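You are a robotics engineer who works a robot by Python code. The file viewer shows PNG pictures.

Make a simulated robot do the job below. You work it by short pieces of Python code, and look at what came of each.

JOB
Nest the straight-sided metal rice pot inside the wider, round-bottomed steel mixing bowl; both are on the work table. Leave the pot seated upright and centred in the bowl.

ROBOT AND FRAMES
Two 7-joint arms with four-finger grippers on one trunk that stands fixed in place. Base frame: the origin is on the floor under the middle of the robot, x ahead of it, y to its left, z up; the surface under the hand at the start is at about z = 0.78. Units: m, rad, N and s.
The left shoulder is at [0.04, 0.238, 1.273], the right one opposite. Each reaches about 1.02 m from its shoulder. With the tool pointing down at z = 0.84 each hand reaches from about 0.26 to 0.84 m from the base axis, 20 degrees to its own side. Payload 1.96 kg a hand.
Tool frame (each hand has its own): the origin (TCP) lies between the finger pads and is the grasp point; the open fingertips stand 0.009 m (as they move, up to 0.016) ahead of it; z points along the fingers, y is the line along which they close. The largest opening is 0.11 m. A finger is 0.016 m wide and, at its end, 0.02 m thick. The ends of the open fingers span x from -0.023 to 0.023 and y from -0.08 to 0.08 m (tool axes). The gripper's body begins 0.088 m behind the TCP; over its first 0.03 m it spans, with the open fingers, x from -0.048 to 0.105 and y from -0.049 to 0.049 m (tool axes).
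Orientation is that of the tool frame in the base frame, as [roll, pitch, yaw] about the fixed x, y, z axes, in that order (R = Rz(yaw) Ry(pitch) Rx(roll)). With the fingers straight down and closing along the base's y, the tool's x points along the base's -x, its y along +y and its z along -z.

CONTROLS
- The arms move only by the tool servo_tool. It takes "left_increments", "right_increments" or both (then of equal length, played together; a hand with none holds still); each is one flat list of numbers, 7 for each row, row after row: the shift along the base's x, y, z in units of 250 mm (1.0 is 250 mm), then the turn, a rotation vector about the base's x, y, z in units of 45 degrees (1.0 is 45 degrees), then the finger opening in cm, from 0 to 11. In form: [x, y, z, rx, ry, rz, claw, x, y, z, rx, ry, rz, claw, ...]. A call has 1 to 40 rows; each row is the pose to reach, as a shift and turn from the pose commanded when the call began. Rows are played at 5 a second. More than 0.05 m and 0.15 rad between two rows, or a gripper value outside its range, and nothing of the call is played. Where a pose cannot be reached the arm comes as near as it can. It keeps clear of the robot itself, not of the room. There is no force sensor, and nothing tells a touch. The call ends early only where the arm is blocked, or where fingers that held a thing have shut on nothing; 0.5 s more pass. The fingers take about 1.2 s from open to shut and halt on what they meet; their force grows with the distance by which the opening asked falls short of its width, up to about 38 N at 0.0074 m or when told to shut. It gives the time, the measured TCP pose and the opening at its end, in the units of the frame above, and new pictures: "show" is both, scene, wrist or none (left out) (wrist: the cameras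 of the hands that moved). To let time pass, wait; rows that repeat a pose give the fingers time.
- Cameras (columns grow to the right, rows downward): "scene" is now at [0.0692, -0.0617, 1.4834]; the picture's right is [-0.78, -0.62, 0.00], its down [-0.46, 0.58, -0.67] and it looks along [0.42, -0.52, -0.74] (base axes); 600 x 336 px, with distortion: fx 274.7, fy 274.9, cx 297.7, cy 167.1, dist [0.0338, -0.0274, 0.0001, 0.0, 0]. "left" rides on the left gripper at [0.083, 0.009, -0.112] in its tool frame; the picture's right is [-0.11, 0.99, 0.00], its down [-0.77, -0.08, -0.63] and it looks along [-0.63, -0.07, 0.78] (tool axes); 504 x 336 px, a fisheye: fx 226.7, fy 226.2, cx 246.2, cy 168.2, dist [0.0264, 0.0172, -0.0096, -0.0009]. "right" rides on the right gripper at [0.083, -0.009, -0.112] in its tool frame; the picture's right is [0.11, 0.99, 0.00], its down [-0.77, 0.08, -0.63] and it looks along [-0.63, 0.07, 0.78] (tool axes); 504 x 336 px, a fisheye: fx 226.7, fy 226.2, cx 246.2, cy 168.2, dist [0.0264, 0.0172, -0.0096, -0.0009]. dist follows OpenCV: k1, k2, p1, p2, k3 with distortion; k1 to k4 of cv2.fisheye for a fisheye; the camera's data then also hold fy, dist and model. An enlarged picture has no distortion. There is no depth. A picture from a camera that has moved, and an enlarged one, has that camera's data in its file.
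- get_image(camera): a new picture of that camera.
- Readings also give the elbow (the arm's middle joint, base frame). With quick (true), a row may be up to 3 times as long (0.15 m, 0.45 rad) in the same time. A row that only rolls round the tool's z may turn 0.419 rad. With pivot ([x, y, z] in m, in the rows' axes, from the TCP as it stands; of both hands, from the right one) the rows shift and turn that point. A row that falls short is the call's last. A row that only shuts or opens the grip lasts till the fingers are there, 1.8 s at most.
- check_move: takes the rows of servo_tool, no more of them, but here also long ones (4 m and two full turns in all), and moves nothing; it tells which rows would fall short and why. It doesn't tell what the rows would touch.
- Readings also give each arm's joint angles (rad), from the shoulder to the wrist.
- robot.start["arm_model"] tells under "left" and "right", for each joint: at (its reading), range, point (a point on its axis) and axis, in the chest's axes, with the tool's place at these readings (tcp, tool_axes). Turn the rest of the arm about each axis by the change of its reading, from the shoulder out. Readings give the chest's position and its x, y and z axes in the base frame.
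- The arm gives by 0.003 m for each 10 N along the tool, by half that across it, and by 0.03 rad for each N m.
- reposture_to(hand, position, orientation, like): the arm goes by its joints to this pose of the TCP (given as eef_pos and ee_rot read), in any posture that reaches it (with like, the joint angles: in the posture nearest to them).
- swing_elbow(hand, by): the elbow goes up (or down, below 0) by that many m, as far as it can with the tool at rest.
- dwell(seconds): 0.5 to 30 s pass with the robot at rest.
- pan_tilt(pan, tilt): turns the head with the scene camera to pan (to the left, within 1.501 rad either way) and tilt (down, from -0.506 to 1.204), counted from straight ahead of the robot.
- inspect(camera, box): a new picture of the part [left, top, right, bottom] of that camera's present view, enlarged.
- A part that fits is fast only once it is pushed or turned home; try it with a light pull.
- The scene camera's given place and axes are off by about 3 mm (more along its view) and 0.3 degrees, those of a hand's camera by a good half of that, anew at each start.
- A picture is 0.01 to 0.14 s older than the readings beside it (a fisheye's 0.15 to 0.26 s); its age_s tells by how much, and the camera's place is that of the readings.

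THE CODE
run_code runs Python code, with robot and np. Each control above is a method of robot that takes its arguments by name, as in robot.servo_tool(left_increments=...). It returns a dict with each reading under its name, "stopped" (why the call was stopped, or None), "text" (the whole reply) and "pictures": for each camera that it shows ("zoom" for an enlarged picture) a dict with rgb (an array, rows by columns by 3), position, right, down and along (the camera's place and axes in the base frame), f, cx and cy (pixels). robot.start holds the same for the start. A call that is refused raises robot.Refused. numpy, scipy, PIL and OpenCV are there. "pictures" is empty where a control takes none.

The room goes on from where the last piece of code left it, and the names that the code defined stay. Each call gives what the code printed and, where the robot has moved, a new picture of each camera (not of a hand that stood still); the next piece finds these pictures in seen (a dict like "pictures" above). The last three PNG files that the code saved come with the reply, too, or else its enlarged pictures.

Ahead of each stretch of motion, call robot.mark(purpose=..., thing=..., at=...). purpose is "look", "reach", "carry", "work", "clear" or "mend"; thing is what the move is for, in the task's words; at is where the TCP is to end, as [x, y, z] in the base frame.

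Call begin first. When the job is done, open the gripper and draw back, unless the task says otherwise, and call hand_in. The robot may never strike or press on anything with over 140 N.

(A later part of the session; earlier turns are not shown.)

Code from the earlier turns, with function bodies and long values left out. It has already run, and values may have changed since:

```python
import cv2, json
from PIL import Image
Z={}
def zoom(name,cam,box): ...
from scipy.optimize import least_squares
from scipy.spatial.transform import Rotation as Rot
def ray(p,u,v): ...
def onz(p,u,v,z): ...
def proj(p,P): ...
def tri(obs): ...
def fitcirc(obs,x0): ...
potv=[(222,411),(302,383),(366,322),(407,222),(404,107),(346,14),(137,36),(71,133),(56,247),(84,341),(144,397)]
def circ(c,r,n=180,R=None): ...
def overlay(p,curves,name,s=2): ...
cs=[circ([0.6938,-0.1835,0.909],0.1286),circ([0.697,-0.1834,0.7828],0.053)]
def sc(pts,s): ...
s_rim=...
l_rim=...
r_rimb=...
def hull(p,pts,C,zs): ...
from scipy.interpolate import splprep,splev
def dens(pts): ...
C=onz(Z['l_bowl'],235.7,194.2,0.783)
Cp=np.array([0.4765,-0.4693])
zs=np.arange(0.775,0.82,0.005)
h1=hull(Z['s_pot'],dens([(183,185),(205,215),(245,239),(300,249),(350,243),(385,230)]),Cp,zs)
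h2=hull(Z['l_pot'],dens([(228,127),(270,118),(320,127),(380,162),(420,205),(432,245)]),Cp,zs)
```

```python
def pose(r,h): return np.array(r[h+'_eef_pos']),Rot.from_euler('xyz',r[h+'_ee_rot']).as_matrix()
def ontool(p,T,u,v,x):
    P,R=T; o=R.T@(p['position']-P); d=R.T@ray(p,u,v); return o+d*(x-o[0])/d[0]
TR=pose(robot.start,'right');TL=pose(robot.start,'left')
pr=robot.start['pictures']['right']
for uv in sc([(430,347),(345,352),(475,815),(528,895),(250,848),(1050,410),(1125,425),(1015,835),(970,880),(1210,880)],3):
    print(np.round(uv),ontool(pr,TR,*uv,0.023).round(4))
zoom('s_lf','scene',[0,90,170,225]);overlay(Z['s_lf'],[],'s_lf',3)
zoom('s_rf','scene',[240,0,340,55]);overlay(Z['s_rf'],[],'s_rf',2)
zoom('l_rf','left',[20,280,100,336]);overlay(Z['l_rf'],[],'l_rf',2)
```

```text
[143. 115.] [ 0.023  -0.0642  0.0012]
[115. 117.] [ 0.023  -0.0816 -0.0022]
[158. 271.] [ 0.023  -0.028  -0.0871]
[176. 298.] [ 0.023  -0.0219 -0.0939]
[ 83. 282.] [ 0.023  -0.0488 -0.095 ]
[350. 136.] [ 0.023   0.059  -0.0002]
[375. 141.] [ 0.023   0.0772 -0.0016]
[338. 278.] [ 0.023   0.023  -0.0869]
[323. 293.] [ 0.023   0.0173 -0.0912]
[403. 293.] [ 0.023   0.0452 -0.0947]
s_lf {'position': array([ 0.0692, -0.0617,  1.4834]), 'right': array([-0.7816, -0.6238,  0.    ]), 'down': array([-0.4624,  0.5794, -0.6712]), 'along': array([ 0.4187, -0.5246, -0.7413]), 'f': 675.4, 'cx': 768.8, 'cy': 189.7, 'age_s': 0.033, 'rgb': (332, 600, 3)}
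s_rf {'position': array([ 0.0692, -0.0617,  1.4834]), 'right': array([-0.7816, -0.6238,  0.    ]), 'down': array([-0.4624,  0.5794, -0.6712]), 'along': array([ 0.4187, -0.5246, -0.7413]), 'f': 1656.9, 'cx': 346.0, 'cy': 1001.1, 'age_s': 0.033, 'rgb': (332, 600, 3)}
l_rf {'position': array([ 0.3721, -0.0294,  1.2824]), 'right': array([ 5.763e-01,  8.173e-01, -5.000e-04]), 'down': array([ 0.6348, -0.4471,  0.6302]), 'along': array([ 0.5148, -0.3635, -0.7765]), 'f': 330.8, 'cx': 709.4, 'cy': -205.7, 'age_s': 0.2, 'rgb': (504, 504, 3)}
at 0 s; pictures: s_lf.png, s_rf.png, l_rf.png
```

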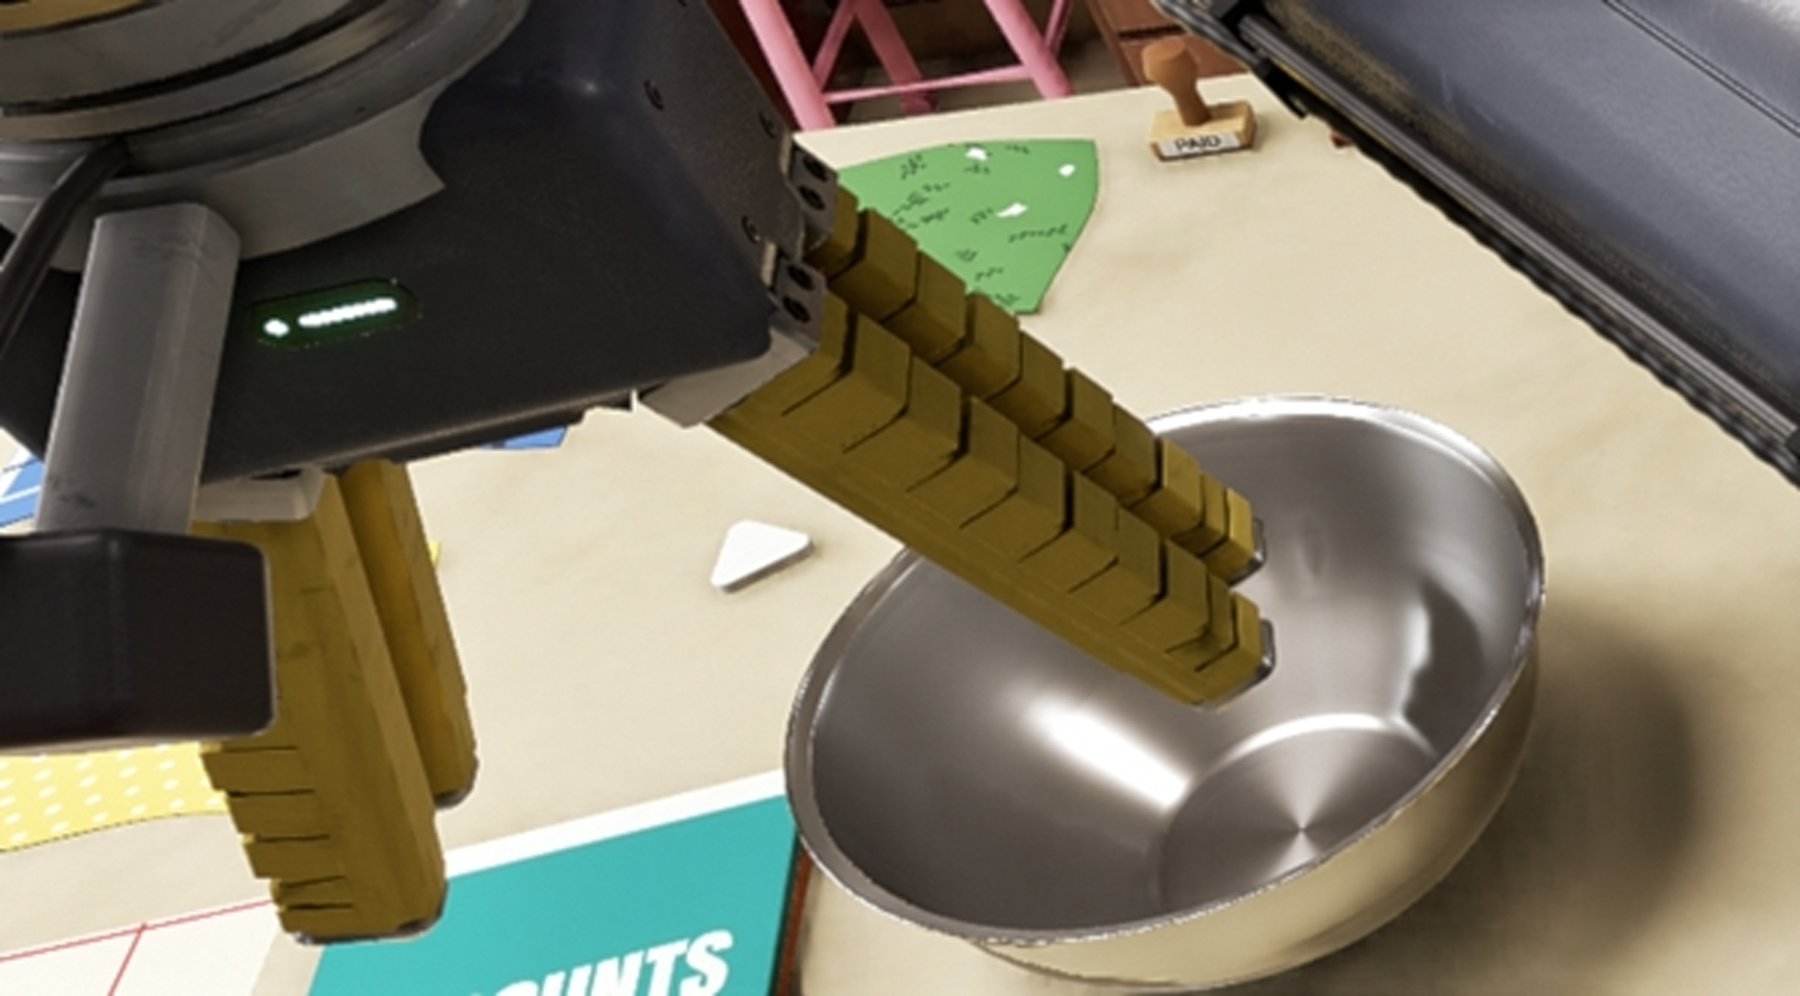

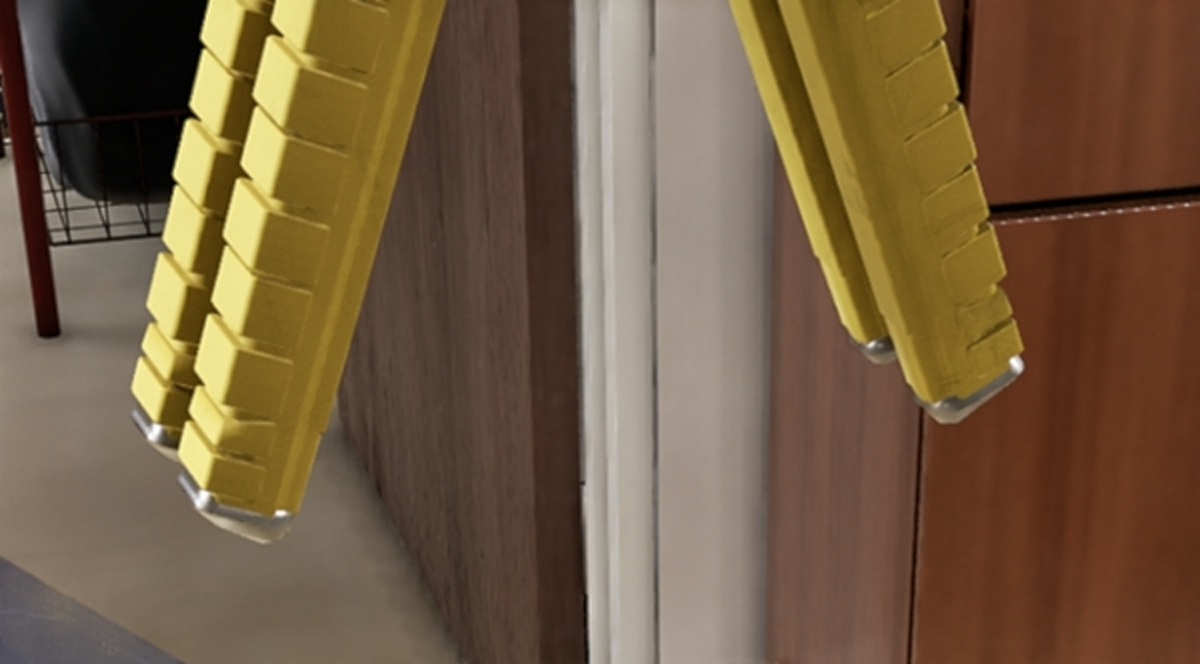

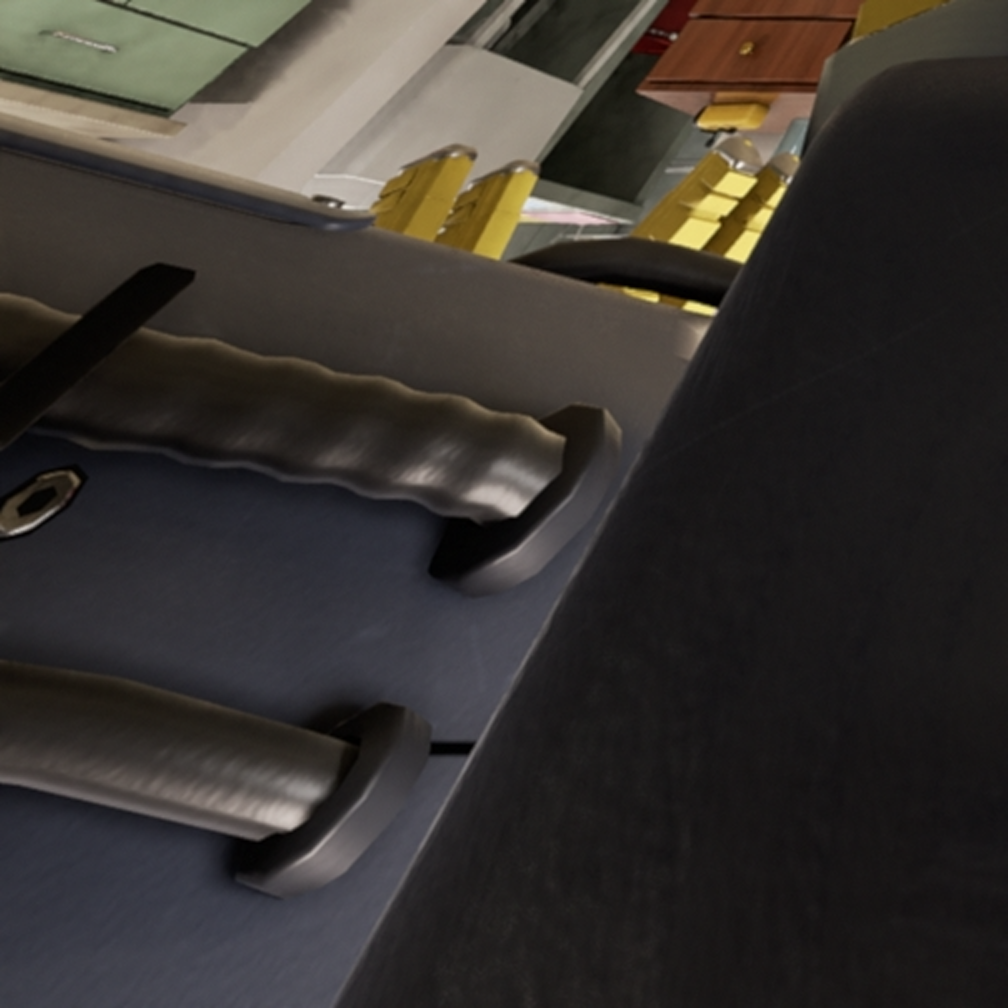

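```python
def Rdown(yaw): return Rot.from_euler('xyz',[np.pi,0,yaw]).as_matrix()
def mkrows(T0,poses):
    P0,R0=T0; out=[]
    for P,R,w in poses:
        out+=list((np.array(P)-P0)/0.25)+list(Rot.from_matrix(R@R0.T).as_rotvec()/(np.pi/4))+[w]
    return [float(x) for x in out]
Cb=np.array([0.6955,-0.1845])
for ang in [-125,-95]:
    a=np.radians(ang); u=np.array([np.cos(a),np.sin(a)])
    Rg=Rdown(a+1.5*np.pi); print(Rg.round(3))
    G=np.r_[Cp+0.094*u,0.890]; B=np.r_[Cb+0.094*u,0.912]
    ps=[(G+[0,0,0.1],Rg,5),(G,Rg,5),(G+[0,0,0.17],Rg,5),(B+[0,0,0.15],Rg,5),(B,Rg,5)]
    r=robot.check_move(right_increments=mkrows(TR,ps)); print(r)
```

```text
[[-0.819  0.574  0.   ]
 [ 0.574  0.819  0.   ]
 [ 0.     0.    -1.   ]]
{'stopped': None, 'text': 'right hand would fall short: row 4, 5 (row 4: the arm would meet the other arm; short by 0.054 m and 0.0 rad; another posture of the arm reaches the last pose)', 'right hand would fall short': 'row 4, 5 (row 4: the arm would meet the other arm; short by 0.054 m and 0.0 rad; another posture of the arm reaches the last pose)', 'pictures': {}}
[[-0.996  0.087  0.   ]
 [ 0.087  0.996  0.   ]
 [ 0.     0.    -1.   ]]
{'stopped': None, 'text': 'right hand would fall short: row 4, 5 (row 4: the arm would meet the other arm; short by 0.043 m and 0.0 rad; another posture of the arm reaches the last pose)', 'right hand would fall short': 'row 4, 5 (row 4: the arm would meet the other arm; short by 0.043 m and 0.0 rad; another posture of the arm reaches the last pose)', 'pictures': {}}
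at 0 s; pictures: scene
```

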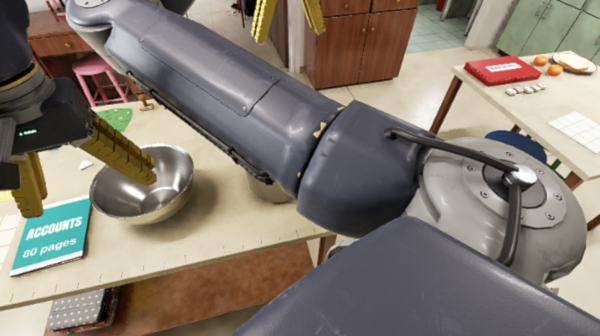

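```python
AM=robot.start['arm_model'];CH=np.array(robot.start['chest position'])
def fk(h,q):
    m=AM[h];R=np.eye(3);t=np.zeros(3);pts=[]
    for i in range(7):
        p=np.array(m['point'][i]);a=np.array(m['axis'][i]);a=a/np.linalg.norm(a)
        pts.append(R@p+t+CH)
        Ri=Rot.from_rotvec(a*(q[i]-m['at'][i])).as_matrix()
        t=t+R@(p-Ri@p);R=R@Ri
    return R@np.array(m['tcp'])+t+CH,R@np.array(m['tool_axes']).T,np.array(pts)
def ik(h,P,R,q0,q2=None):
    lo,hi=np.array(AM[h]['range']).T
    def res(q):
        p,r,_=fk(h,q)
        e=[*(p-P)*10,*Rot.from_matrix(r@R.T).as_rotvec()*3,*(q-q0)*0.01]
        if q2 is not None:e.append(q[2]-q2)
        return e
    return least_squares(res,q0,bounds=(lo,hi)).x
q0=np.array(AM['right']['at'])
a=np.radians(-125); u=np.array([np.cos(a),np.sin(a)]);Rg=Rdown(a+1.5*np.pi)
G=np.r_[Cp+0.094*u,0.890]; B=np.r_[Cb+0.094*u,0.912]
print('left pts',fk('left',AM['left']['at'])[2].round(3))
np.set_printoptions(suppress=True,linewidth=200)
for q2 in [None,0.7,0.4,0.1,-0.2]:
    q=ik('right',G+[0,0,0.10],Rg,q0,q2);print(q2,q.round(2),fk('right',q)[2][3].round(3))
    print('  path',[(fk('right',q0+(q-q0)*s)[0].round(3).tolist(),round(float(np.degrees(np.arccos(-fk('right',q0+(q-q0)*s)[1][2,2]))))) for s in (.25,.5,.75)])
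    for P in [G,G+[0,0,0.17],(G+B)/2+[0,0,0.16],B+[0,0,0.15],B]:
        q=ik('right',P,Rg,q);print('    ',q.round(2),fk('right',q)[2][3].round(3),fk('right',q)[2][4].round(3))
```

```text
left pts [[ 0.039  0.161  1.273]
 [ 0.039  0.238  1.273]
 [ 0.158  0.255  1.33 ]
 [ 0.441  0.262  1.459]
 [ 0.461  0.15   1.448]
 [ 0.439 -0.077  1.398]
 [ 0.439 -0.077  1.344]]
None [ 1.16 -0.11  1.29  1.98  0.88  2.5   1.02] [ 0.45  -0.221  1.106]
  path [([0.479, -0.547, 1.157], 1), ([0.468, -0.546, 1.097], 1), ([0.449, -0.545, 1.041], 1)]
     [ 0.9  -0.11  1.25  1.91  1.14  2.55  1.16] [ 0.394 -0.221  1.007] [ 0.422 -0.33   1.031]
     [ 1.34 -0.11  1.29  1.99  0.75  2.43  0.99] [ 0.473 -0.222  1.182] [ 0.478 -0.332  1.213]
     [ 1.27 -0.4   1.12  1.89  0.7   2.58  1.31] [ 0.444 -0.095  1.162] [ 0.494 -0.191  1.199]
     [ 1.16 -0.4   0.8   1.46  0.77  2.86  1.67] [ 0.431 -0.088  1.128] [ 0.525 -0.14   1.167]
     [ 0.81 -0.33  0.55  1.53  1.14  2.86  1.89] [ 0.365 -0.11   1.   ] [ 0.468 -0.151  1.03 ]
0.7 [ 1.02 -0.08  1.12  1.98  0.67  2.86  0.8 ] [ 0.425 -0.231  1.054]
  path [([0.478, -0.545, 1.156], 1), ([0.468, -0.543, 1.096], 1), ([0.451, -0.543, 1.04], 1)]
     [ 0.8  -0.07  1.14  1.91  0.98  2.86  0.98] [ 0.368 -0.237  0.975] [ 0.403 -0.341  1.008]
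     [ 1.26 -0.08  1.2   1.99  0.62  2.66  0.83] [ 0.465 -0.233  1.15 ] [ 0.473 -0.34   1.191]
     [ 1.2  -0.36  1.03  1.89  0.54  2.82  1.12] [ 0.441 -0.108  1.137] [ 0.492 -0.201  1.181]
     [ 1.16 -0.4   0.8   1.46  0.77  2.86  1.67] [ 0.431 -0.088  1.128] [ 0.525 -0.14   1.167]
     [ 0.81 -0.33  0.55  1.53  1.14  2.86  1.89] [ 0.365 -0.11   1.   ] [ 0.468 -0.151  1.03 ]
0.4 [ 0.99 -0.09  1.08  1.98  0.69  2.86  0.83] [ 0.419 -0.228  1.045]
  path [([0.479, -0.545, 1.156], 1), ([0.47, -0.543, 1.096], 1), ([0.453, -0.543, 1.04], 2)]
     [ 0.8  -0.07  1.14  1.91  0.98  2.86  0.98] [ 0.368 -0.237  0.975] [ 0.403 -0.341  1.008]
     [ 1.26 -0.08  1.2   1.99  0.62  2.66  0.83] [ 0.465 -0.233  1.15 ] [ 0.473 -0.34   1.191]
     [ 1.2  -0.36  1.03  1.89  0.54  2.82  1.12] [ 0.441 -0.108  1.137] [ 0.492 -0.201  1.181]
     [ 1.16 -0.4   0.8   1.46  0.77  2.86  1.67] [ 0.431 -0.088  1.128] [ 0.525 -0.14   1.167]
     [ 0.81 -0.33  0.55  1.53  1.14  2.86  1.89] [ 0.365 -0.11   1.   ] [ 0.468 -0.151  1.03 ]
0.1 [ 0.97 -0.1   1.05  1.98  0.71  2.86  0.86] [ 0.413 -0.225  1.035]
  path [([0.48, -0.545, 1.156], 1), ([0.471, -0.543, 1.096], 2), ([0.456, -0.543, 1.04], 4)]
     [ 0.8  -0.07  1.14  1.91  0.98  2.86  0.98] [ 0.368 -0.237  0.975] [ 0.403 -0.341  1.008]
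     [ 1.26 -0.08  1.2   1.99  0.62  2.66  0.83] [ 0.465 -0.233  1.15 ] [ 0.473 -0.34   1.191]
     [ 1.2  -0.36  1.03  1.89  0.54  2.82  1.12] [ 0.441 -0.108  1.137] [ 0.492 -0.201  1.181]
     [ 1.16 -0.4   0.8   1.46  0.77  2.86  1.67] [ 0.431 -0.088  1.128] [ 0.525 -0.14   1.167]
     [ 0.81 -0.33  0.55  1.53  1.14  2.86  1.89] [ 0.365 -0.11   1.   ] [ 0.468 -0.151  1.03 ]
-0.2 [ 0.94 -0.1   1.01  1.98  0.72  2.86  0.9 ] [ 0.406 -0.223  1.025]
  path [([0.48, -0.546, 1.157], 1), ([0.472, -0.544, 1.096], 3), ([0.458, -0.542, 1.039], 6)]
     [ 0.8  -0.07  1.14  1.91  0.98  2.86  0.98] [ 0.368 -0.237  0.975] [ 0.403 -0.341  1.008]
     [ 1.26 -0.08  1.2   1.99  0.62  2.66  0.83] [ 0.465 -0.233  1.15 ] [ 0.473 -0.34   1.191]
     [ 1.2  -0.36  1.03  1.89  0.54  2.82  1.12] [ 0.441 -0.108  1.137] [ 0.492 -0.201  1.181]
     [ 1.16 -0.4   0.8   1.46  0.77  2.86  1.67] [ 0.431 -0.088  1.128] [ 0.525 -0.14   1.167]
     [ 0.81 -0.33  0.55  1.53  1.14  2.86  1.89] [ 0.365 -0.11   1.   ] [ 0.468 -0.151  1.03 ]
at 0 s; pictures: none, as the robot has not moved
```

```python
for q2 in [1.6,1.8,2.0,2.2]:
    q=q0.copy()
    for qq in np.linspace(1.3,q2,8): q=ik('right',G+[0,0,0.10],Rg,q,qq)
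    print(q2,q.round(2),fk('right',q)[2][3].round(3))
    print('  path',[(fk('right',q0+(q-q0)*s)[0].round(3).tolist(),round(float(np.degrees(np.arccos(-fk('right',q0+(q-q0)*s)[1][2,2]))))) for s in (.25,.5,.75)])
    for P in [G,G+[0,0,0.17],(G+B)/2+[0,0,0.16],B+[0,0,0.15],B]:
        q=ik('right',P,Rg,q);print('    ',q.round(2),fk('right',q)[2][3].round(3),fk('right',q)[2][4].round(3))
def ike(P,R,q0,ey):
    lo,hi=np.array(AM['right']['range']).T
    def res(q):
        p,r,pts=fk('right',q)
        return [*(p-P)*100,*Rot.from_matrix(r@R.T).as_rotvec()*30,*(q-q0)*0.01,pts[3][1]-ey]
    return least_squares(res,q0,bounds=(lo,hi)).x
for P in [G+[0,0,0.1],B+[0,0,0.15]]:
    q=ik('right',P,Rg,np.array([1.7,0,1.8,1.8,1.4,1.7,1.3]))
    for ey in np.arange(-0.2,-0.66,-0.05):
        q=ike(P,Rg,q,ey);print(q.round(2),fk('right',q)[2][3].round(3),fk('right',(q+q0)/2)[0].round(3))
    print()
```

```text
1.6 [ 1.46 -0.15  1.6   1.98  1.08  1.91  1.31] [ 0.479 -0.206  1.221]
  path [([0.475, -0.55, 1.161], 1), ([0.464, -0.55, 1.102], 2), ([0.446, -0.548, 1.044], 1)]
     [ 1.26 -0.15  1.66  1.91  1.3   1.88  1.38] [ 0.46  -0.204  1.136] [ 0.469 -0.317  1.123]
     [ 1.6  -0.15  1.56  1.99  0.92  1.91  1.3 ] [ 0.481 -0.206  1.288] [ 0.484 -0.321  1.289]
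     [ 1.92 -0.4   2.01  1.89  0.93  1.42  1.97] [ 0.437 -0.093  1.405] [ 0.489 -0.19   1.373]
     [ 2.12 -0.4   2.5   1.58  0.65  1.13  2.71] [ 0.406 -0.084  1.469] [ 0.499 -0.132  1.422]
     [ 1.88 -0.36  2.55  1.53  0.86  0.9   2.7 ] [ 0.448 -0.1    1.375] [ 0.53  -0.143  1.307]
1.8 [ 1.64 -0.12  1.8   1.98  1.12  1.6   1.43] [ 0.482 -0.216  1.297]
  path [([0.468, -0.554, 1.163], 2), ([0.455, -0.556, 1.104], 2), ([0.441, -0.554, 1.046], 2)]
     [ 1.46 -0.11  1.88  1.91  1.33  1.56  1.46] [ 0.478 -0.219  1.213] [ 0.482 -0.329  1.178]
     [ 1.77 -0.13  1.74  1.99  0.96  1.63  1.44] [ 0.475 -0.212  1.355] [ 0.479 -0.325  1.336]
     [ 1.92 -0.4   2.01  1.89  0.93  1.42  1.97] [ 0.437 -0.093  1.405] [ 0.489 -0.19   1.373]
     [ 2.12 -0.4   2.5   1.58  0.65  1.13  2.71] [ 0.406 -0.084  1.469] [ 0.499 -0.132  1.422]
     [ 1.88 -0.36  2.55  1.53  0.86  0.9   2.7 ] [ 0.448 -0.1    1.375] [ 0.53  -0.143  1.307]
2.0 [ 1.83 -0.06  2.    1.98  1.12  1.29  1.55] [ 0.472 -0.242  1.372]
  path [([0.458, -0.562, 1.164], 2), ([0.442, -0.567, 1.104], 3), ([0.431, -0.562, 1.045], 2)]
     [ 1.64 -0.03  2.09  1.91  1.33  1.25  1.53] [ 0.482 -0.253  1.289] [ 0.485 -0.352  1.232]
     [ 1.93 -0.09  1.92  1.99  0.96  1.36  1.59] [ 0.458 -0.23   1.42 ] [ 0.467 -0.338  1.383]
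     [ 1.92 -0.4   2.01  1.89  0.93  1.42  1.97] [ 0.437 -0.093  1.405] [ 0.489 -0.19   1.373]
     [ 2.12 -0.4   2.5   1.58  0.65  1.13  2.71] [ 0.406 -0.084  1.469] [ 0.499 -0.132  1.422]
     [ 1.88 -0.36  2.55  1.53  0.86  0.9   2.7 ] [ 0.448 -0.1    1.375] [ 0.53  -0.143  1.307]
2.2 [2.01 0.05 2.2  1.98 1.07 0.97 1.71] [ 0.446 -0.286  1.443]
  path [([0.441, -0.573, 1.163], 4), ([0.419, -0.582, 1.1], 4), ([0.415, -0.573, 1.04], 3)]
     [1.83 0.1  2.31 1.91 1.31 0.91 1.62] [ 0.468 -0.307  1.362] [ 0.475 -0.391  1.284]
     [ 2.1  -0.02  2.09  1.99  0.91  1.1   1.75] [ 0.431 -0.26   1.481] [ 0.448 -0.359  1.426]
     [ 2.04 -0.34  2.17  1.89  0.89  1.24  2.09] [ 0.428 -0.117  1.449] [ 0.483 -0.207  1.404]
     [ 2.12 -0.4   2.5   1.58  0.65  1.13  2.71] [ 0.406 -0.084  1.469] [ 0.499 -0.132  1.422]
     [ 1.88 -0.36  2.55  1.53  0.86  0.9   2.7 ] [ 0.448 -0.1    1.375] [ 0.53  -0.143  1.307]
[ 1.46 -0.15  1.61  1.98  1.08  1.9   1.31] [ 0.479 -0.206  1.224] [ 0.463 -0.55   1.102]
[ 1.86 -0.04  2.04  1.98  1.12  1.23  1.58] [ 0.468 -0.249  1.387] [ 0.438 -0.57   1.103]
[2.05 0.08 2.25 1.98 1.05 0.89 1.76] [ 0.438 -0.3    1.459] [ 0.412 -0.586  1.098]
[2.19 0.2  2.4  1.98 0.91 0.65 1.96] [ 0.403 -0.35   1.501] [ 0.381 -0.598  1.092]
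[2.29 0.33 2.52 1.98 0.63 0.46 2.28] [ 0.367 -0.399  1.525] [ 0.339 -0.605  1.087]
[2.33 0.38 2.57 1.98 0.46 0.41 2.46] [ 0.352 -0.419  1.531] [ 0.318 -0.606  1.088]
[2.33 0.38 2.57 1.98 0.46 0.41 2.46] [ 0.352 -0.419  1.531] [ 0.318 -0.606  1.088]
[2.33 0.38 2.57 1.98 0.46 0.41 2.46] [ 0.352 -0.419  1.531] [ 0.318 -0.606  1.088]
[2.33 0.38 2.57 1.98 0.46 0.41 2.46] [ 0.352 -0.419  1.531] [ 0.318 -0.606  1.088]
[2.33 0.38 2.57 1.98 0.46 0.41 2.46] [ 0.352 -0.419  1.531] [ 0.318 -0.606  1.088]

[ 2.15 -0.37  2.57  1.58  0.6   1.08  2.76] [ 0.405 -0.097  1.48 ] [ 0.521 -0.461  1.111]
[ 2.15 -0.37  2.57  1.58  0.6   1.08  2.76] [ 0.405 -0.097  1.48 ] [ 0.521 -0.461  1.111]
[ 2.15 -0.37  2.57  1.58  0.6   1.08  2.76] [ 0.405 -0.097  1.48 ] [ 0.521 -0.461  1.111]
[ 2.15 -0.37  2.57  1.58  0.6   1.08  2.76] [ 0.405 -0.097  1.48 ] [ 0.521 -0.461  1.111]
[ 2.15 -0.37  2.57  1.58  0.6   1.08  2.76] [ 0.405 -0.097  1.48 ] [ 0.521 -0.461  1.111]
[ 2.15 -0.37  2.57  1.58  0.6   1.08  2.76] [ 0.405 -0.097  1.48 ] [ 0.521 -0.461  1.111]
[ 2.15 -0.37  2.57  1.58  0.6   1.08  2.76] [ 0.405 -0.097  1.48 ] [ 0.521 -0.461  1.111]
[ 2.15 -0.37  2.57  1.58  0.6   1.08  2.76] [ 0.405 -0.097  1.48 ] [ 0.521 -0.461  1.111]
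[ 2.15 -0.37  2.57  1.58  0.6   1.08  2.76] [ 0.405 -0.097  1.48 ] [ 0.521 -0.461  1.111]
[ 2.15 -0.37  2.57  1.58  0.6   1.08  2.76] [ 0.405 -0.097  1.48 ] [ 0.521 -0.461  1.111]
at 0 s; pictures: none, as the robot has not moved
```

```python
def U(ang): a=np.radians(ang); return np.array([np.cos(a),np.sin(a)])
def RG(ang,tilt=0): return Rdown(np.radians(ang)+1.5*np.pi)@Rot.from_rotvec([np.radians(tilt),0,0]).as_matrix()
print(RG(-90,-10).round(2))
for ga,pa in [(-125,-125),(-95,-95),(-95,-65),(-65,-65),(-95,-50)]:
  for dl in [0.10,0.15,0.2,0.25]:
    out=[]
    for tilt in [0,-10]:
        G=np.r_[Cp+0.094*U(ga),0.890]; B=np.r_[Cb+0.094*U(pa),0.912]
        ps=[(G+[0,0,0.1],RG(ga),5),(G,RG(ga),5),(G+[0,0,0.17],RG(ga,tilt),5),(B+[0,0,0.15],RG(pa,tilt),5),(B,RG(pa,tilt),5),(B+[0,0,0.12],RG(pa,tilt),5)]
        ls=[(TL[0]+[0,dl,0],TL[1],11)]*len(ps)
        r=robot.check_move(right_increments=mkrows(TR,ps),left_increments=mkrows(TL,ls)); out.append(r['text'][:130])
    print(ga,pa,dl,out)
```

```text
[[-1.    0.    0.  ]
 [ 0.    0.98  0.17]
 [ 0.    0.17 -0.98]]
-125 -125 0.1 ["right hand would fall short: row 4, 5, 6 (row 4: the arm would meet the robot's body; short by 0.016 m and 0.0 rad; another postur", 'every row is in reach']
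-125 -125 0.15 ["right hand would fall short: row 4, 6 (row 4: the arm would meet the robot's body; short by 0.016 m and 0.0 rad; another posture o", 'every row is in reach']
-125 -125 0.2 ["right hand would fall short: row 4, 6 (row 4: the arm would meet the robot's body; short by 0.016 m and 0.0 rad; another posture o", 'every row is in reach']
-125 -125 0.25 ["right hand would fall short: row 4, 6 (row 4: the arm would meet the robot's body; short by 0.016 m and 0.0 rad; another posture o", 'every row is in reach']
-95 -95 0.1 ['every row is in reach', 'every row is in reach']
-95 -95 0.15 ['every row is in reach', 'every row is in reach']
-95 -95 0.2 ['every row is in reach', 'every row is in reach']
-95 -95 0.25 ['every row is in reach', 'every row is in reach']
-95 -65 0.1 ['every row is in reach', 'every row is in reach']
-95 -65 0.15 ['every row is in reach', 'every row is in reach']
-95 -65 0.2 ['every row is in reach', 'every row is in reach']
-95 -65 0.25 ['every row is in reach', 'every row is in reach']
-65 -65 0.1 ['every row is in reach', 'every row is in reach']
-65 -65 0.15 ['every row is in reach', 'every row is in reach']
-65 -65 0.2 ['every row is in reach', 'every row is in reach']
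-65 -65 0.25 ['every row is in reach', 'every row is in reach']
-95 -50 0.1 ['every row is in reach', 'every row is in reach']
-95 -50 0.15 ['every row is in reach', 'every row is in reach']
-95 -50 0.2 ['every row is in reach', 'every row is in reach']
-95 -50 0.25 ['every row is in reach', 'every row is in reach']
at 0 s; pictures: scene
```

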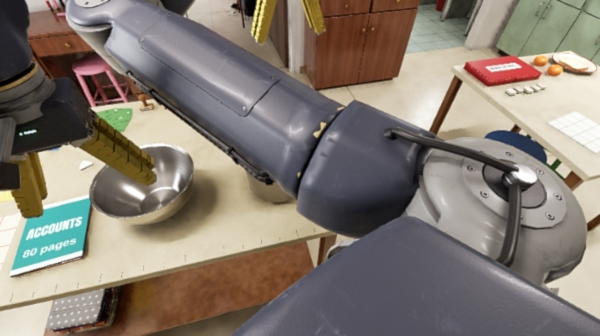

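```python
from scipy.spatial.transform import Slerp
def ease(n): t=np.arange(1,n+1)/n; return 0.5-0.5*np.cos(np.pi*t)
def bez(ctrl,s):
    c=np.array(ctrl,float)
    while len(c)>1: c=c[:-1]*(1-s)+c[1:]*s
    return c[0]
def path(ctrl,R0,R1,w0,w1,n):
    ss=np.linspace(0,1,300);pts=np.array([bez(ctrl,s) for s in ss])
    L=np.r_[0,np.cumsum(np.linalg.norm(np.diff(pts,axis=0),axis=1))]+np.linspace(0,1e-9,300)
    sl=Slerp([0,1],Rot.from_matrix([R0,R1]))
    return [(bez(ctrl,np.interp(e*L[-1],L,ss)),sl(min(e,1)).as_matrix(),w0+(w1-w0)*e) for e in ease(n)]
ga,pa=-95,-65
G=np.r_[Cp+0.094*U(ga),0.890]; B=np.r_[Cb+0.094*U(pa),0.912]
for pa_ in [-65,-50,-35]:
    B_=np.r_[Cb+0.094*U(pa_),0.912]
    ps=[(G+[0,0,0.1],RG(ga),5),(G,RG(ga),5),(G+[0,0,0.17],RG(ga),5),(B_+[0,0,0.15],RG(pa_),5),(B_,RG(pa_),5)]
    print('left still',pa_,robot.check_move(right_increments=mkrows(TR,ps))['text'])
PL1=TL[0]+[0.02,0.16,0];RL1=Rot.from_rotvec([0,0,np.radians(-10)]).as_matrix()@TL[1]
for tilt in [0,-5,-12]:
    ps=path([TR[0],G+[0,0,0.16],G+[0,0,0.07]],TR[1],RG(ga),11,5,10)+[(G,RG(ga),5)]+path([G,G+[0,0,0.16]],RG(ga),RG(ga,tilt),0,0,4)+path([G+[0,0,0.16],B+[0,0,0.14]],RG(ga,tilt),RG(pa,tilt),0,0,14)+path([B+[0,0,0.14],B],RG(pa,tilt),RG(pa,tilt),0,0,5)+path([B,B+[0,0,0.18]],RG(pa,tilt),RG(pa,tilt),0,0,4)
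    ls=path([TL[0],PL1],TL[1],RL1,11,11,10); ls+=[ls[-1]]*(len(ps)-10)
    print(robot.check_move(right_increments=mkrows(TR,ps),left_increments=mkrows(TL,ls))['text'])
def camat(p0,T0,T1):
    D=T1[1]@T0[1].T; p=dict(p0); p['position']=T1[0]+D@(p0['position']-T0[0])
    for k in ['right','down','along']:p[k]=D@p0[k]
    return p
pl=camat(robot.start['pictures']['left'],TL,(PL1,RL1))
for c,r in [(np.r_[Cb,0.905],0.129),(np.r_[Cb,1.06],0.1),(np.r_[Cp,0.9],0.1)]:
    uv=proj(pl,circ(c,r));print(uv.min(0),uv.max(0))
```

```text
left still -65 right hand would fall short: row 4, 5 (row 4: the arm would meet the other arm; short by 0.051 m and 0.07 rad; another posture of the arm reaches the last pose)
left still -50 right hand would fall short: row 4, 5 (row 4: the arm would meet the other arm; short by 0.068 m and 0.122 rad; another posture of the arm reaches the last pose)
left still -35 right hand would fall short: row 4, 5 (row 4: the arm would meet the other arm; short by 0.092 m and 0.227 rad; another posture of the arm reaches the last pose)
every row is in reach
every row is in reach
every row is in reach
[187.38341732 169.3813665 ] [288.71656966 236.71179352]
[188.49076841 237.95021646] [283.90941071 281.50097201]
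[ 90.32840488 189.85364664] [150.90304136 233.44229109]
at 0 s; pictures: scene
```

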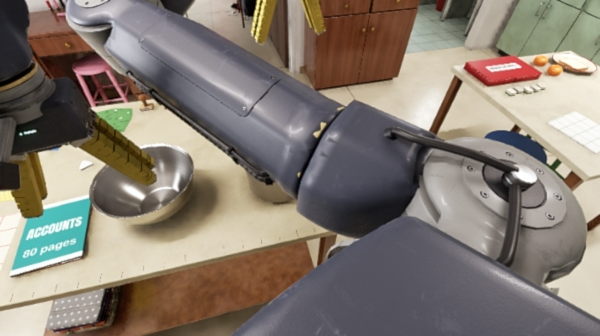

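```python
CR=TR;CL=TL
def go(rp=None,lp=None,**k):
    global CR,CL,last
    a={}
    if rp:a['right_increments']=mkrows(CR,rp)
    if lp:a['left_increments']=mkrows(CL,lp)
    last=robot.servo_tool(**a,**k);print(last['text'])
    if rp:CR=(np.array(rp[-1][0]),rp[-1][1])
    if lp:CL=(np.array(lp[-1][0]),lp[-1][1])
    return last
robot.mark(purpose='reach',thing='metal rice pot',at=[float(x) for x in G])
go(path([TR[0],G+[0,0,0.16],G+[0,0,0.06]],TR[1],RG(ga),11,4.5,11),path([TL[0],PL1],TL[1],RL1,11,11,11))
```

```text
clock: 2.9
left_eef_pos: [0.4594, 0.0818, 1.1696]
left_ee_rot: [3.141, 0.003, 2.466]
left_width: 0.1097
left_joint angles: [2.061, 0.49, -1.822, 2.079, -1.682, 1.625, -2.81]
left_elbow: [0.4005, 0.4176, 1.4582]
right_eef_pos: [0.4671, -0.5616, 0.9483]
right_ee_rot: [-3.139, 0.0, 3.053]
right_width: 0.0446
right_joint angles: [1.136, -0.098, 1.323, 1.805, 1.091, 2.34, 0.763]
right_elbow: [0.4462, -0.2264, 1.0948]
left joints allow a turn about the tool's z of: [0.175, -5.934]
right joints allow a turn about the tool's z of: [2.443, -4.712]
chest position: [-0.0009, -0.0002, 1.2731]
chest axes: [[1.0, 0.0, 0.0], [0.0, 1.0, 0.0], [0.0, 0.0, 1.0]]
head pan, tilt: [-0.897, 0.834]
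at 3 s; pictures: scene, right, left
```

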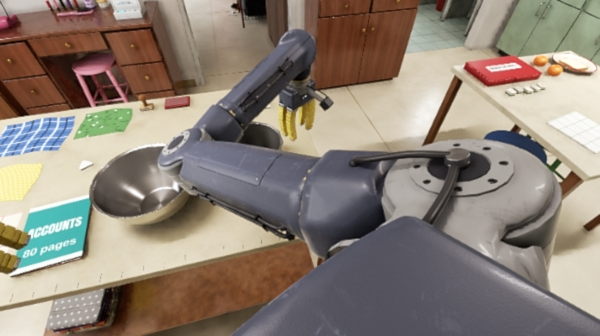

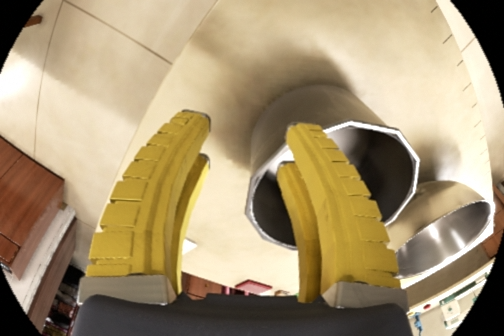

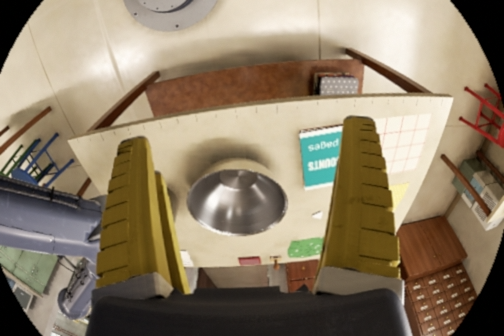

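```python
r1=last;P1=dict(seen)
T1=pose(last,'right')
zoom('s_rf2','scene',[245,75,345,160]);overlay(Z['s_rf2'],[],'s_rf2',3)
def gon(c,r,a0=-110.,R=None):
    t=np.radians(a0+30*np.arange(13));V=np.stack([r*np.cos(t),r*np.sin(t),0*t],1)
    P=np.concatenate([np.linspace(V[i],V[i+1],15) for i in range(12)])
    if R is not None:P=P@R.T
    return P+c
zoom('r_pot2','right',[150,90,420,290]);overlay(Z['r_pot2'],[gon(np.r_[Cp,0.9014],0.1009),circ(np.r_[Cb,0.905],0.129)],'r_pot2',3)
overlay(seen['right'],[gon(np.r_[Cp,0.9014],0.1009),circ(np.r_[Cb,0.905],0.129)],'r_full2',3)
```

```text
s_rf2 {'position': array([ 0.0692, -0.0617,  1.4834]), 'right': array([-0.7816, -0.6238,  0.    ]), 'down': array([-0.4624,  0.5794, -0.6712]), 'along': array([ 0.4187, -0.5246, -0.7412]), 'f': 1076.8, 'cx': 310.5, 'cy': 359.5, 'age_s': 0.03, 'rgb': (332, 600, 3)}
r_pot2 {'position': array([ 0.3849, -0.5636,  1.0589]), 'right': array([-0.0206,  0.9998, -0.0026]), 'down': array([0.7768, 0.0176, 0.6294]), 'along': array([ 0.6294,  0.011 , -0.777 ]), 'f': 324.9, 'cx': 160.9, 'cy': 203.4, 'age_s': 0.219, 'rgb': (504, 504, 3)}
at 3 s; pictures: s_rf2.png, r_pot2.png, r_full2.png
```

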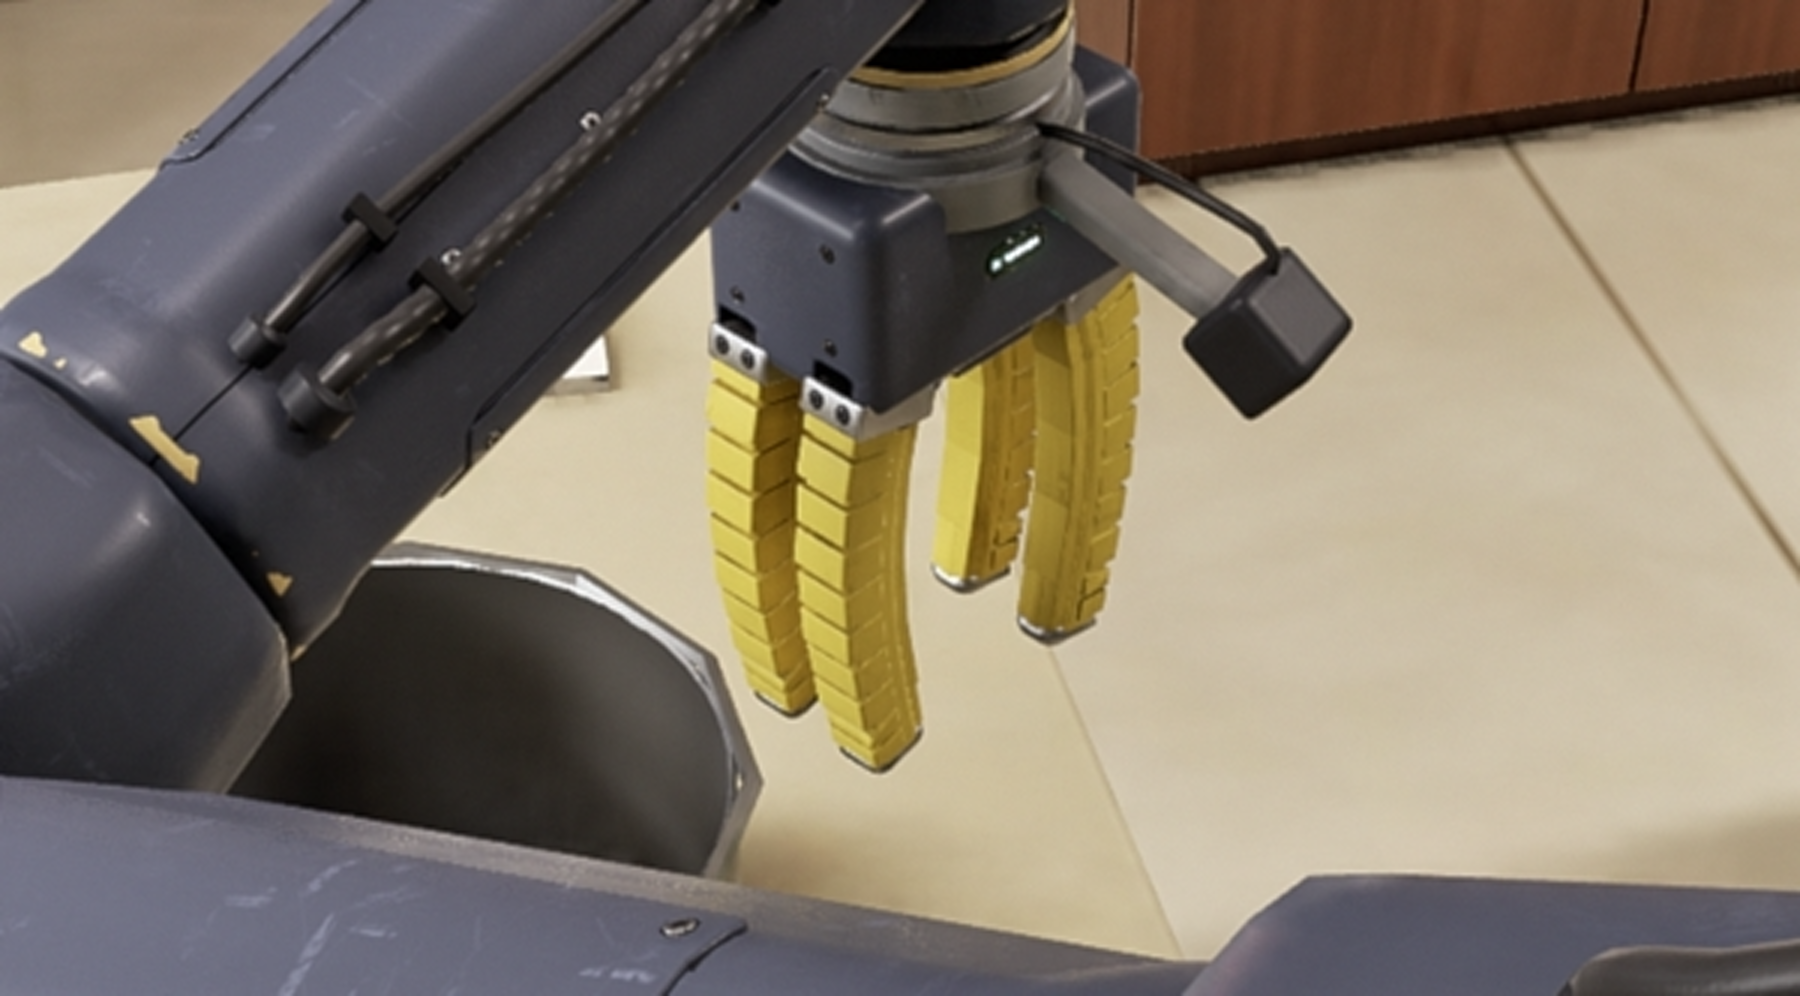

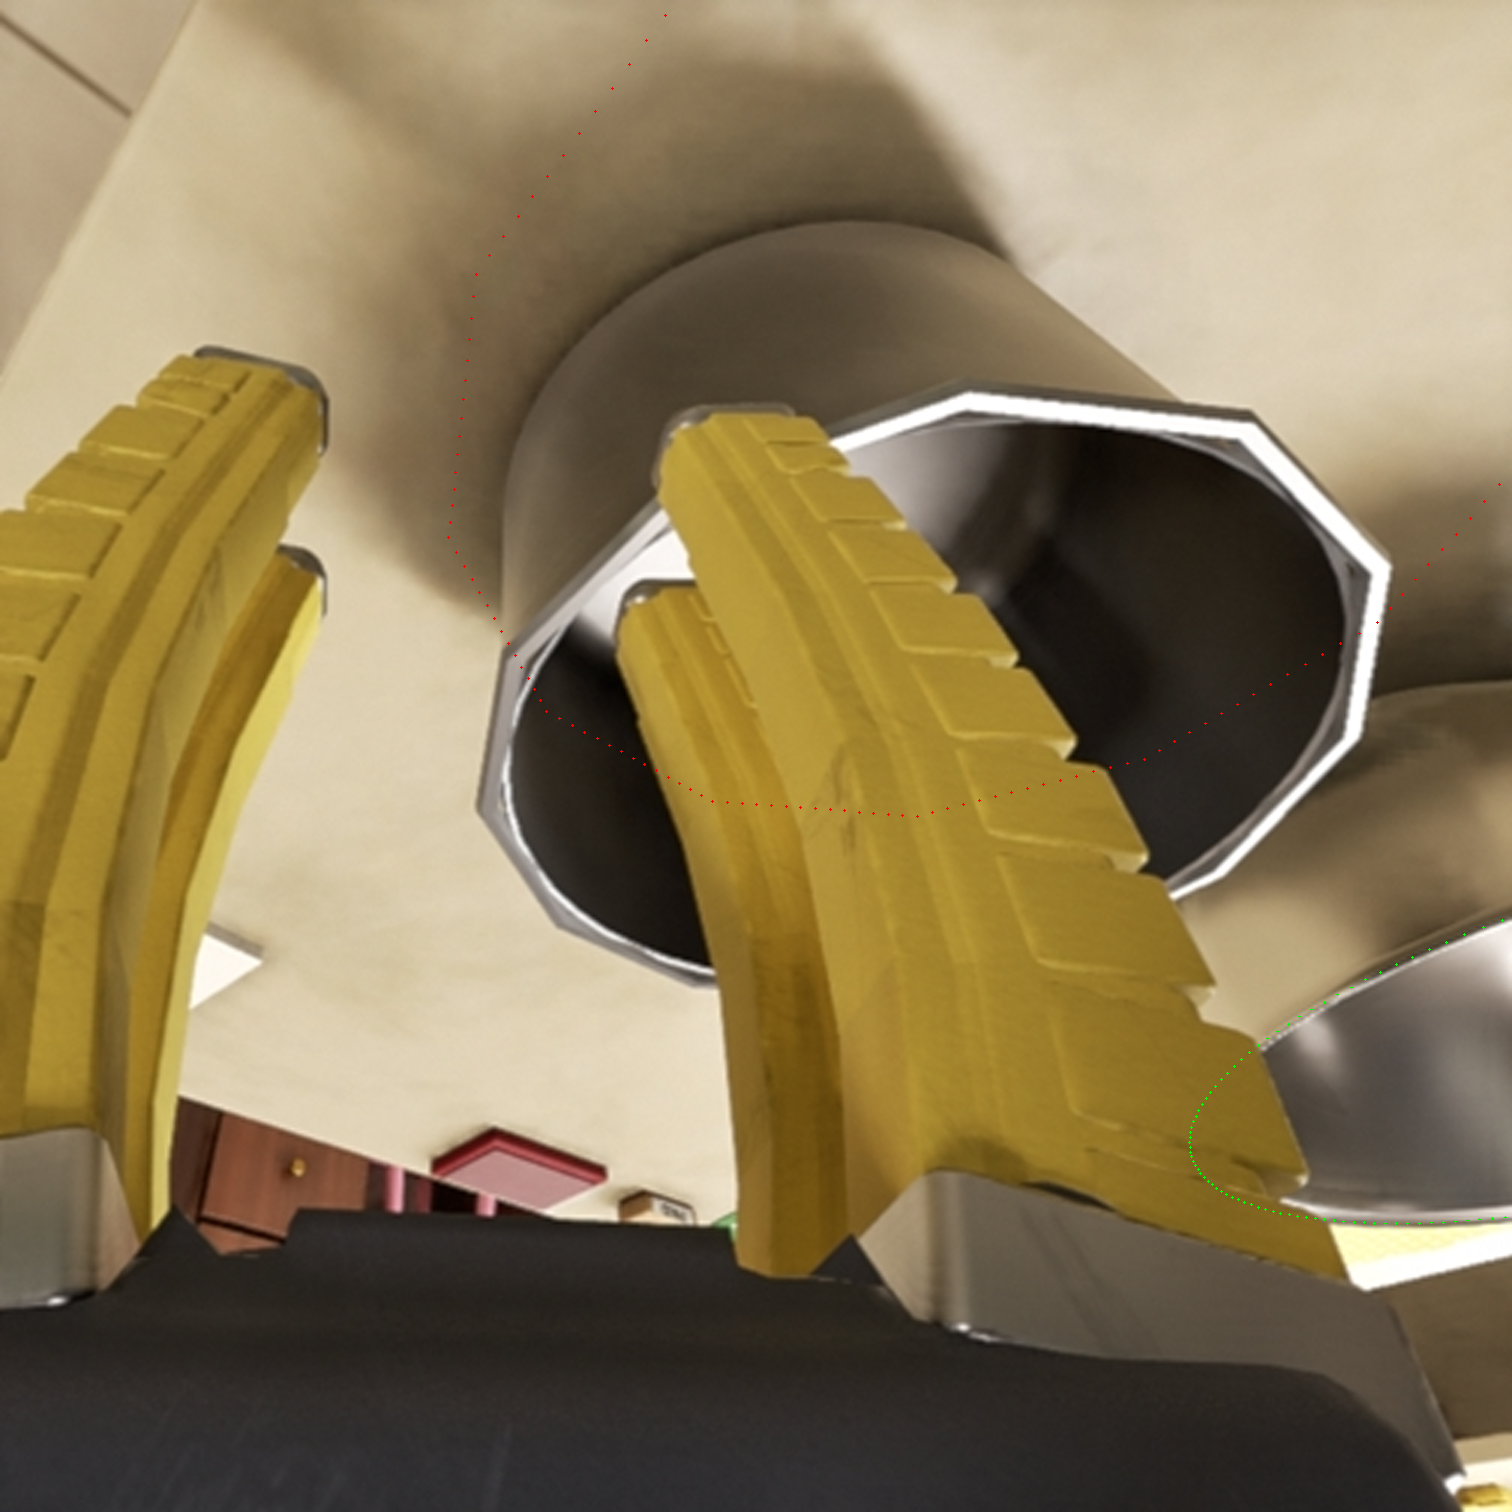

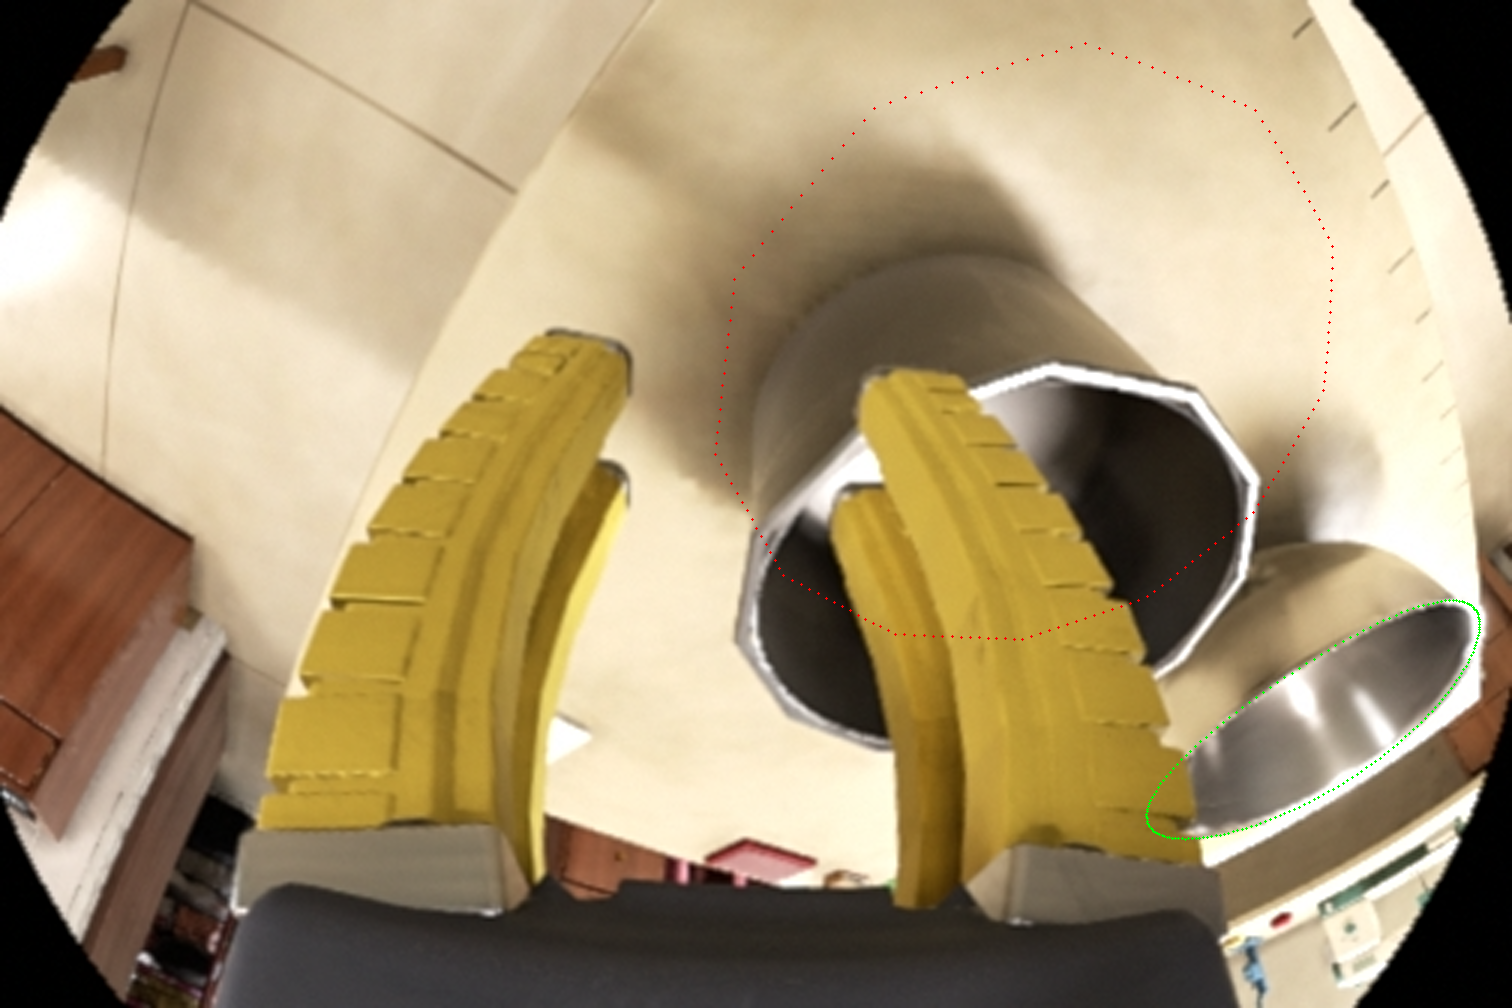

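```python
v2=sc([(503,657),(476,806),(556,924),(696,986),(1224,877),(1361,741),(1391,565),(1252,410),(966,380)],3)
s2=sc([(410,541),(586,567),(717,657),(763,781)],3)
print(fitcirc([(Z['r_pot2'],v2),(Z['s_rf2'],s2)],[0.55,-0.45,0.9,0.1]))
pts=np.array([onz(Z['r_pot2'],u,v,0.9014)[:2] for u,v in v2])
s=least_squares(lambda x:np.linalg.norm(pts-x[:2],axis=1)-x[2],[0.55,-0.45,0.1]);print(s.x,s.fun.round(4))
print(np.degrees(np.arctan2(*(pts-s.x[:2]).T[::-1])).round(1))
Cp2=s.x[:2]
r=robot.get_image(camera='scene');print(r['text'])
overlay(r['pictures']['scene'],[gon(np.r_[Cp,0.9014],0.1009),gon(np.r_[Cp2,0.9014],0.1009),circ(np.r_[Cp,0.79],0.09),circ(np.r_[Cp2,0.79],0.09)],'sc2',3)
overlay(robot.start['pictures']['scene'],[gon(np.r_[Cp,0.9014],0.1009),gon(np.r_[Cp2,0.9014],0.1009),circ(np.r_[Cp,0.79],0.09),circ(np.r_[Cp2,0.79],0.09)],'sc1',3)
r=robot.get_image(camera='right');print(r['text'])
overlay(r['pictures']['right'],[gon(np.r_[Cp2,0.9014],0.1009)],'r3',3)
```

```text
(array([ 0.56410535, -0.45989708,  0.90221768,  0.10366907]), array([ 1.2, -1.1, -4.7, -6.2, -1.6, -0. ,  0.3,  2.9,  3.8, 10.9,  6.3, -2.4, -9.3]))
[ 0.56038273 -0.45943589  0.10303683] [ 0.0006  0.0005 -0.0007 -0.0008  0.0012  0.0005 -0.0015 -0.0003  0.0004]
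[-109.9  -82.   -50.8  -19.9   68.3   97.6  129.   160.9 -169.4]
taken
taken
at 3 s; pictures: sc2.png, sc1.png, r3.png
```

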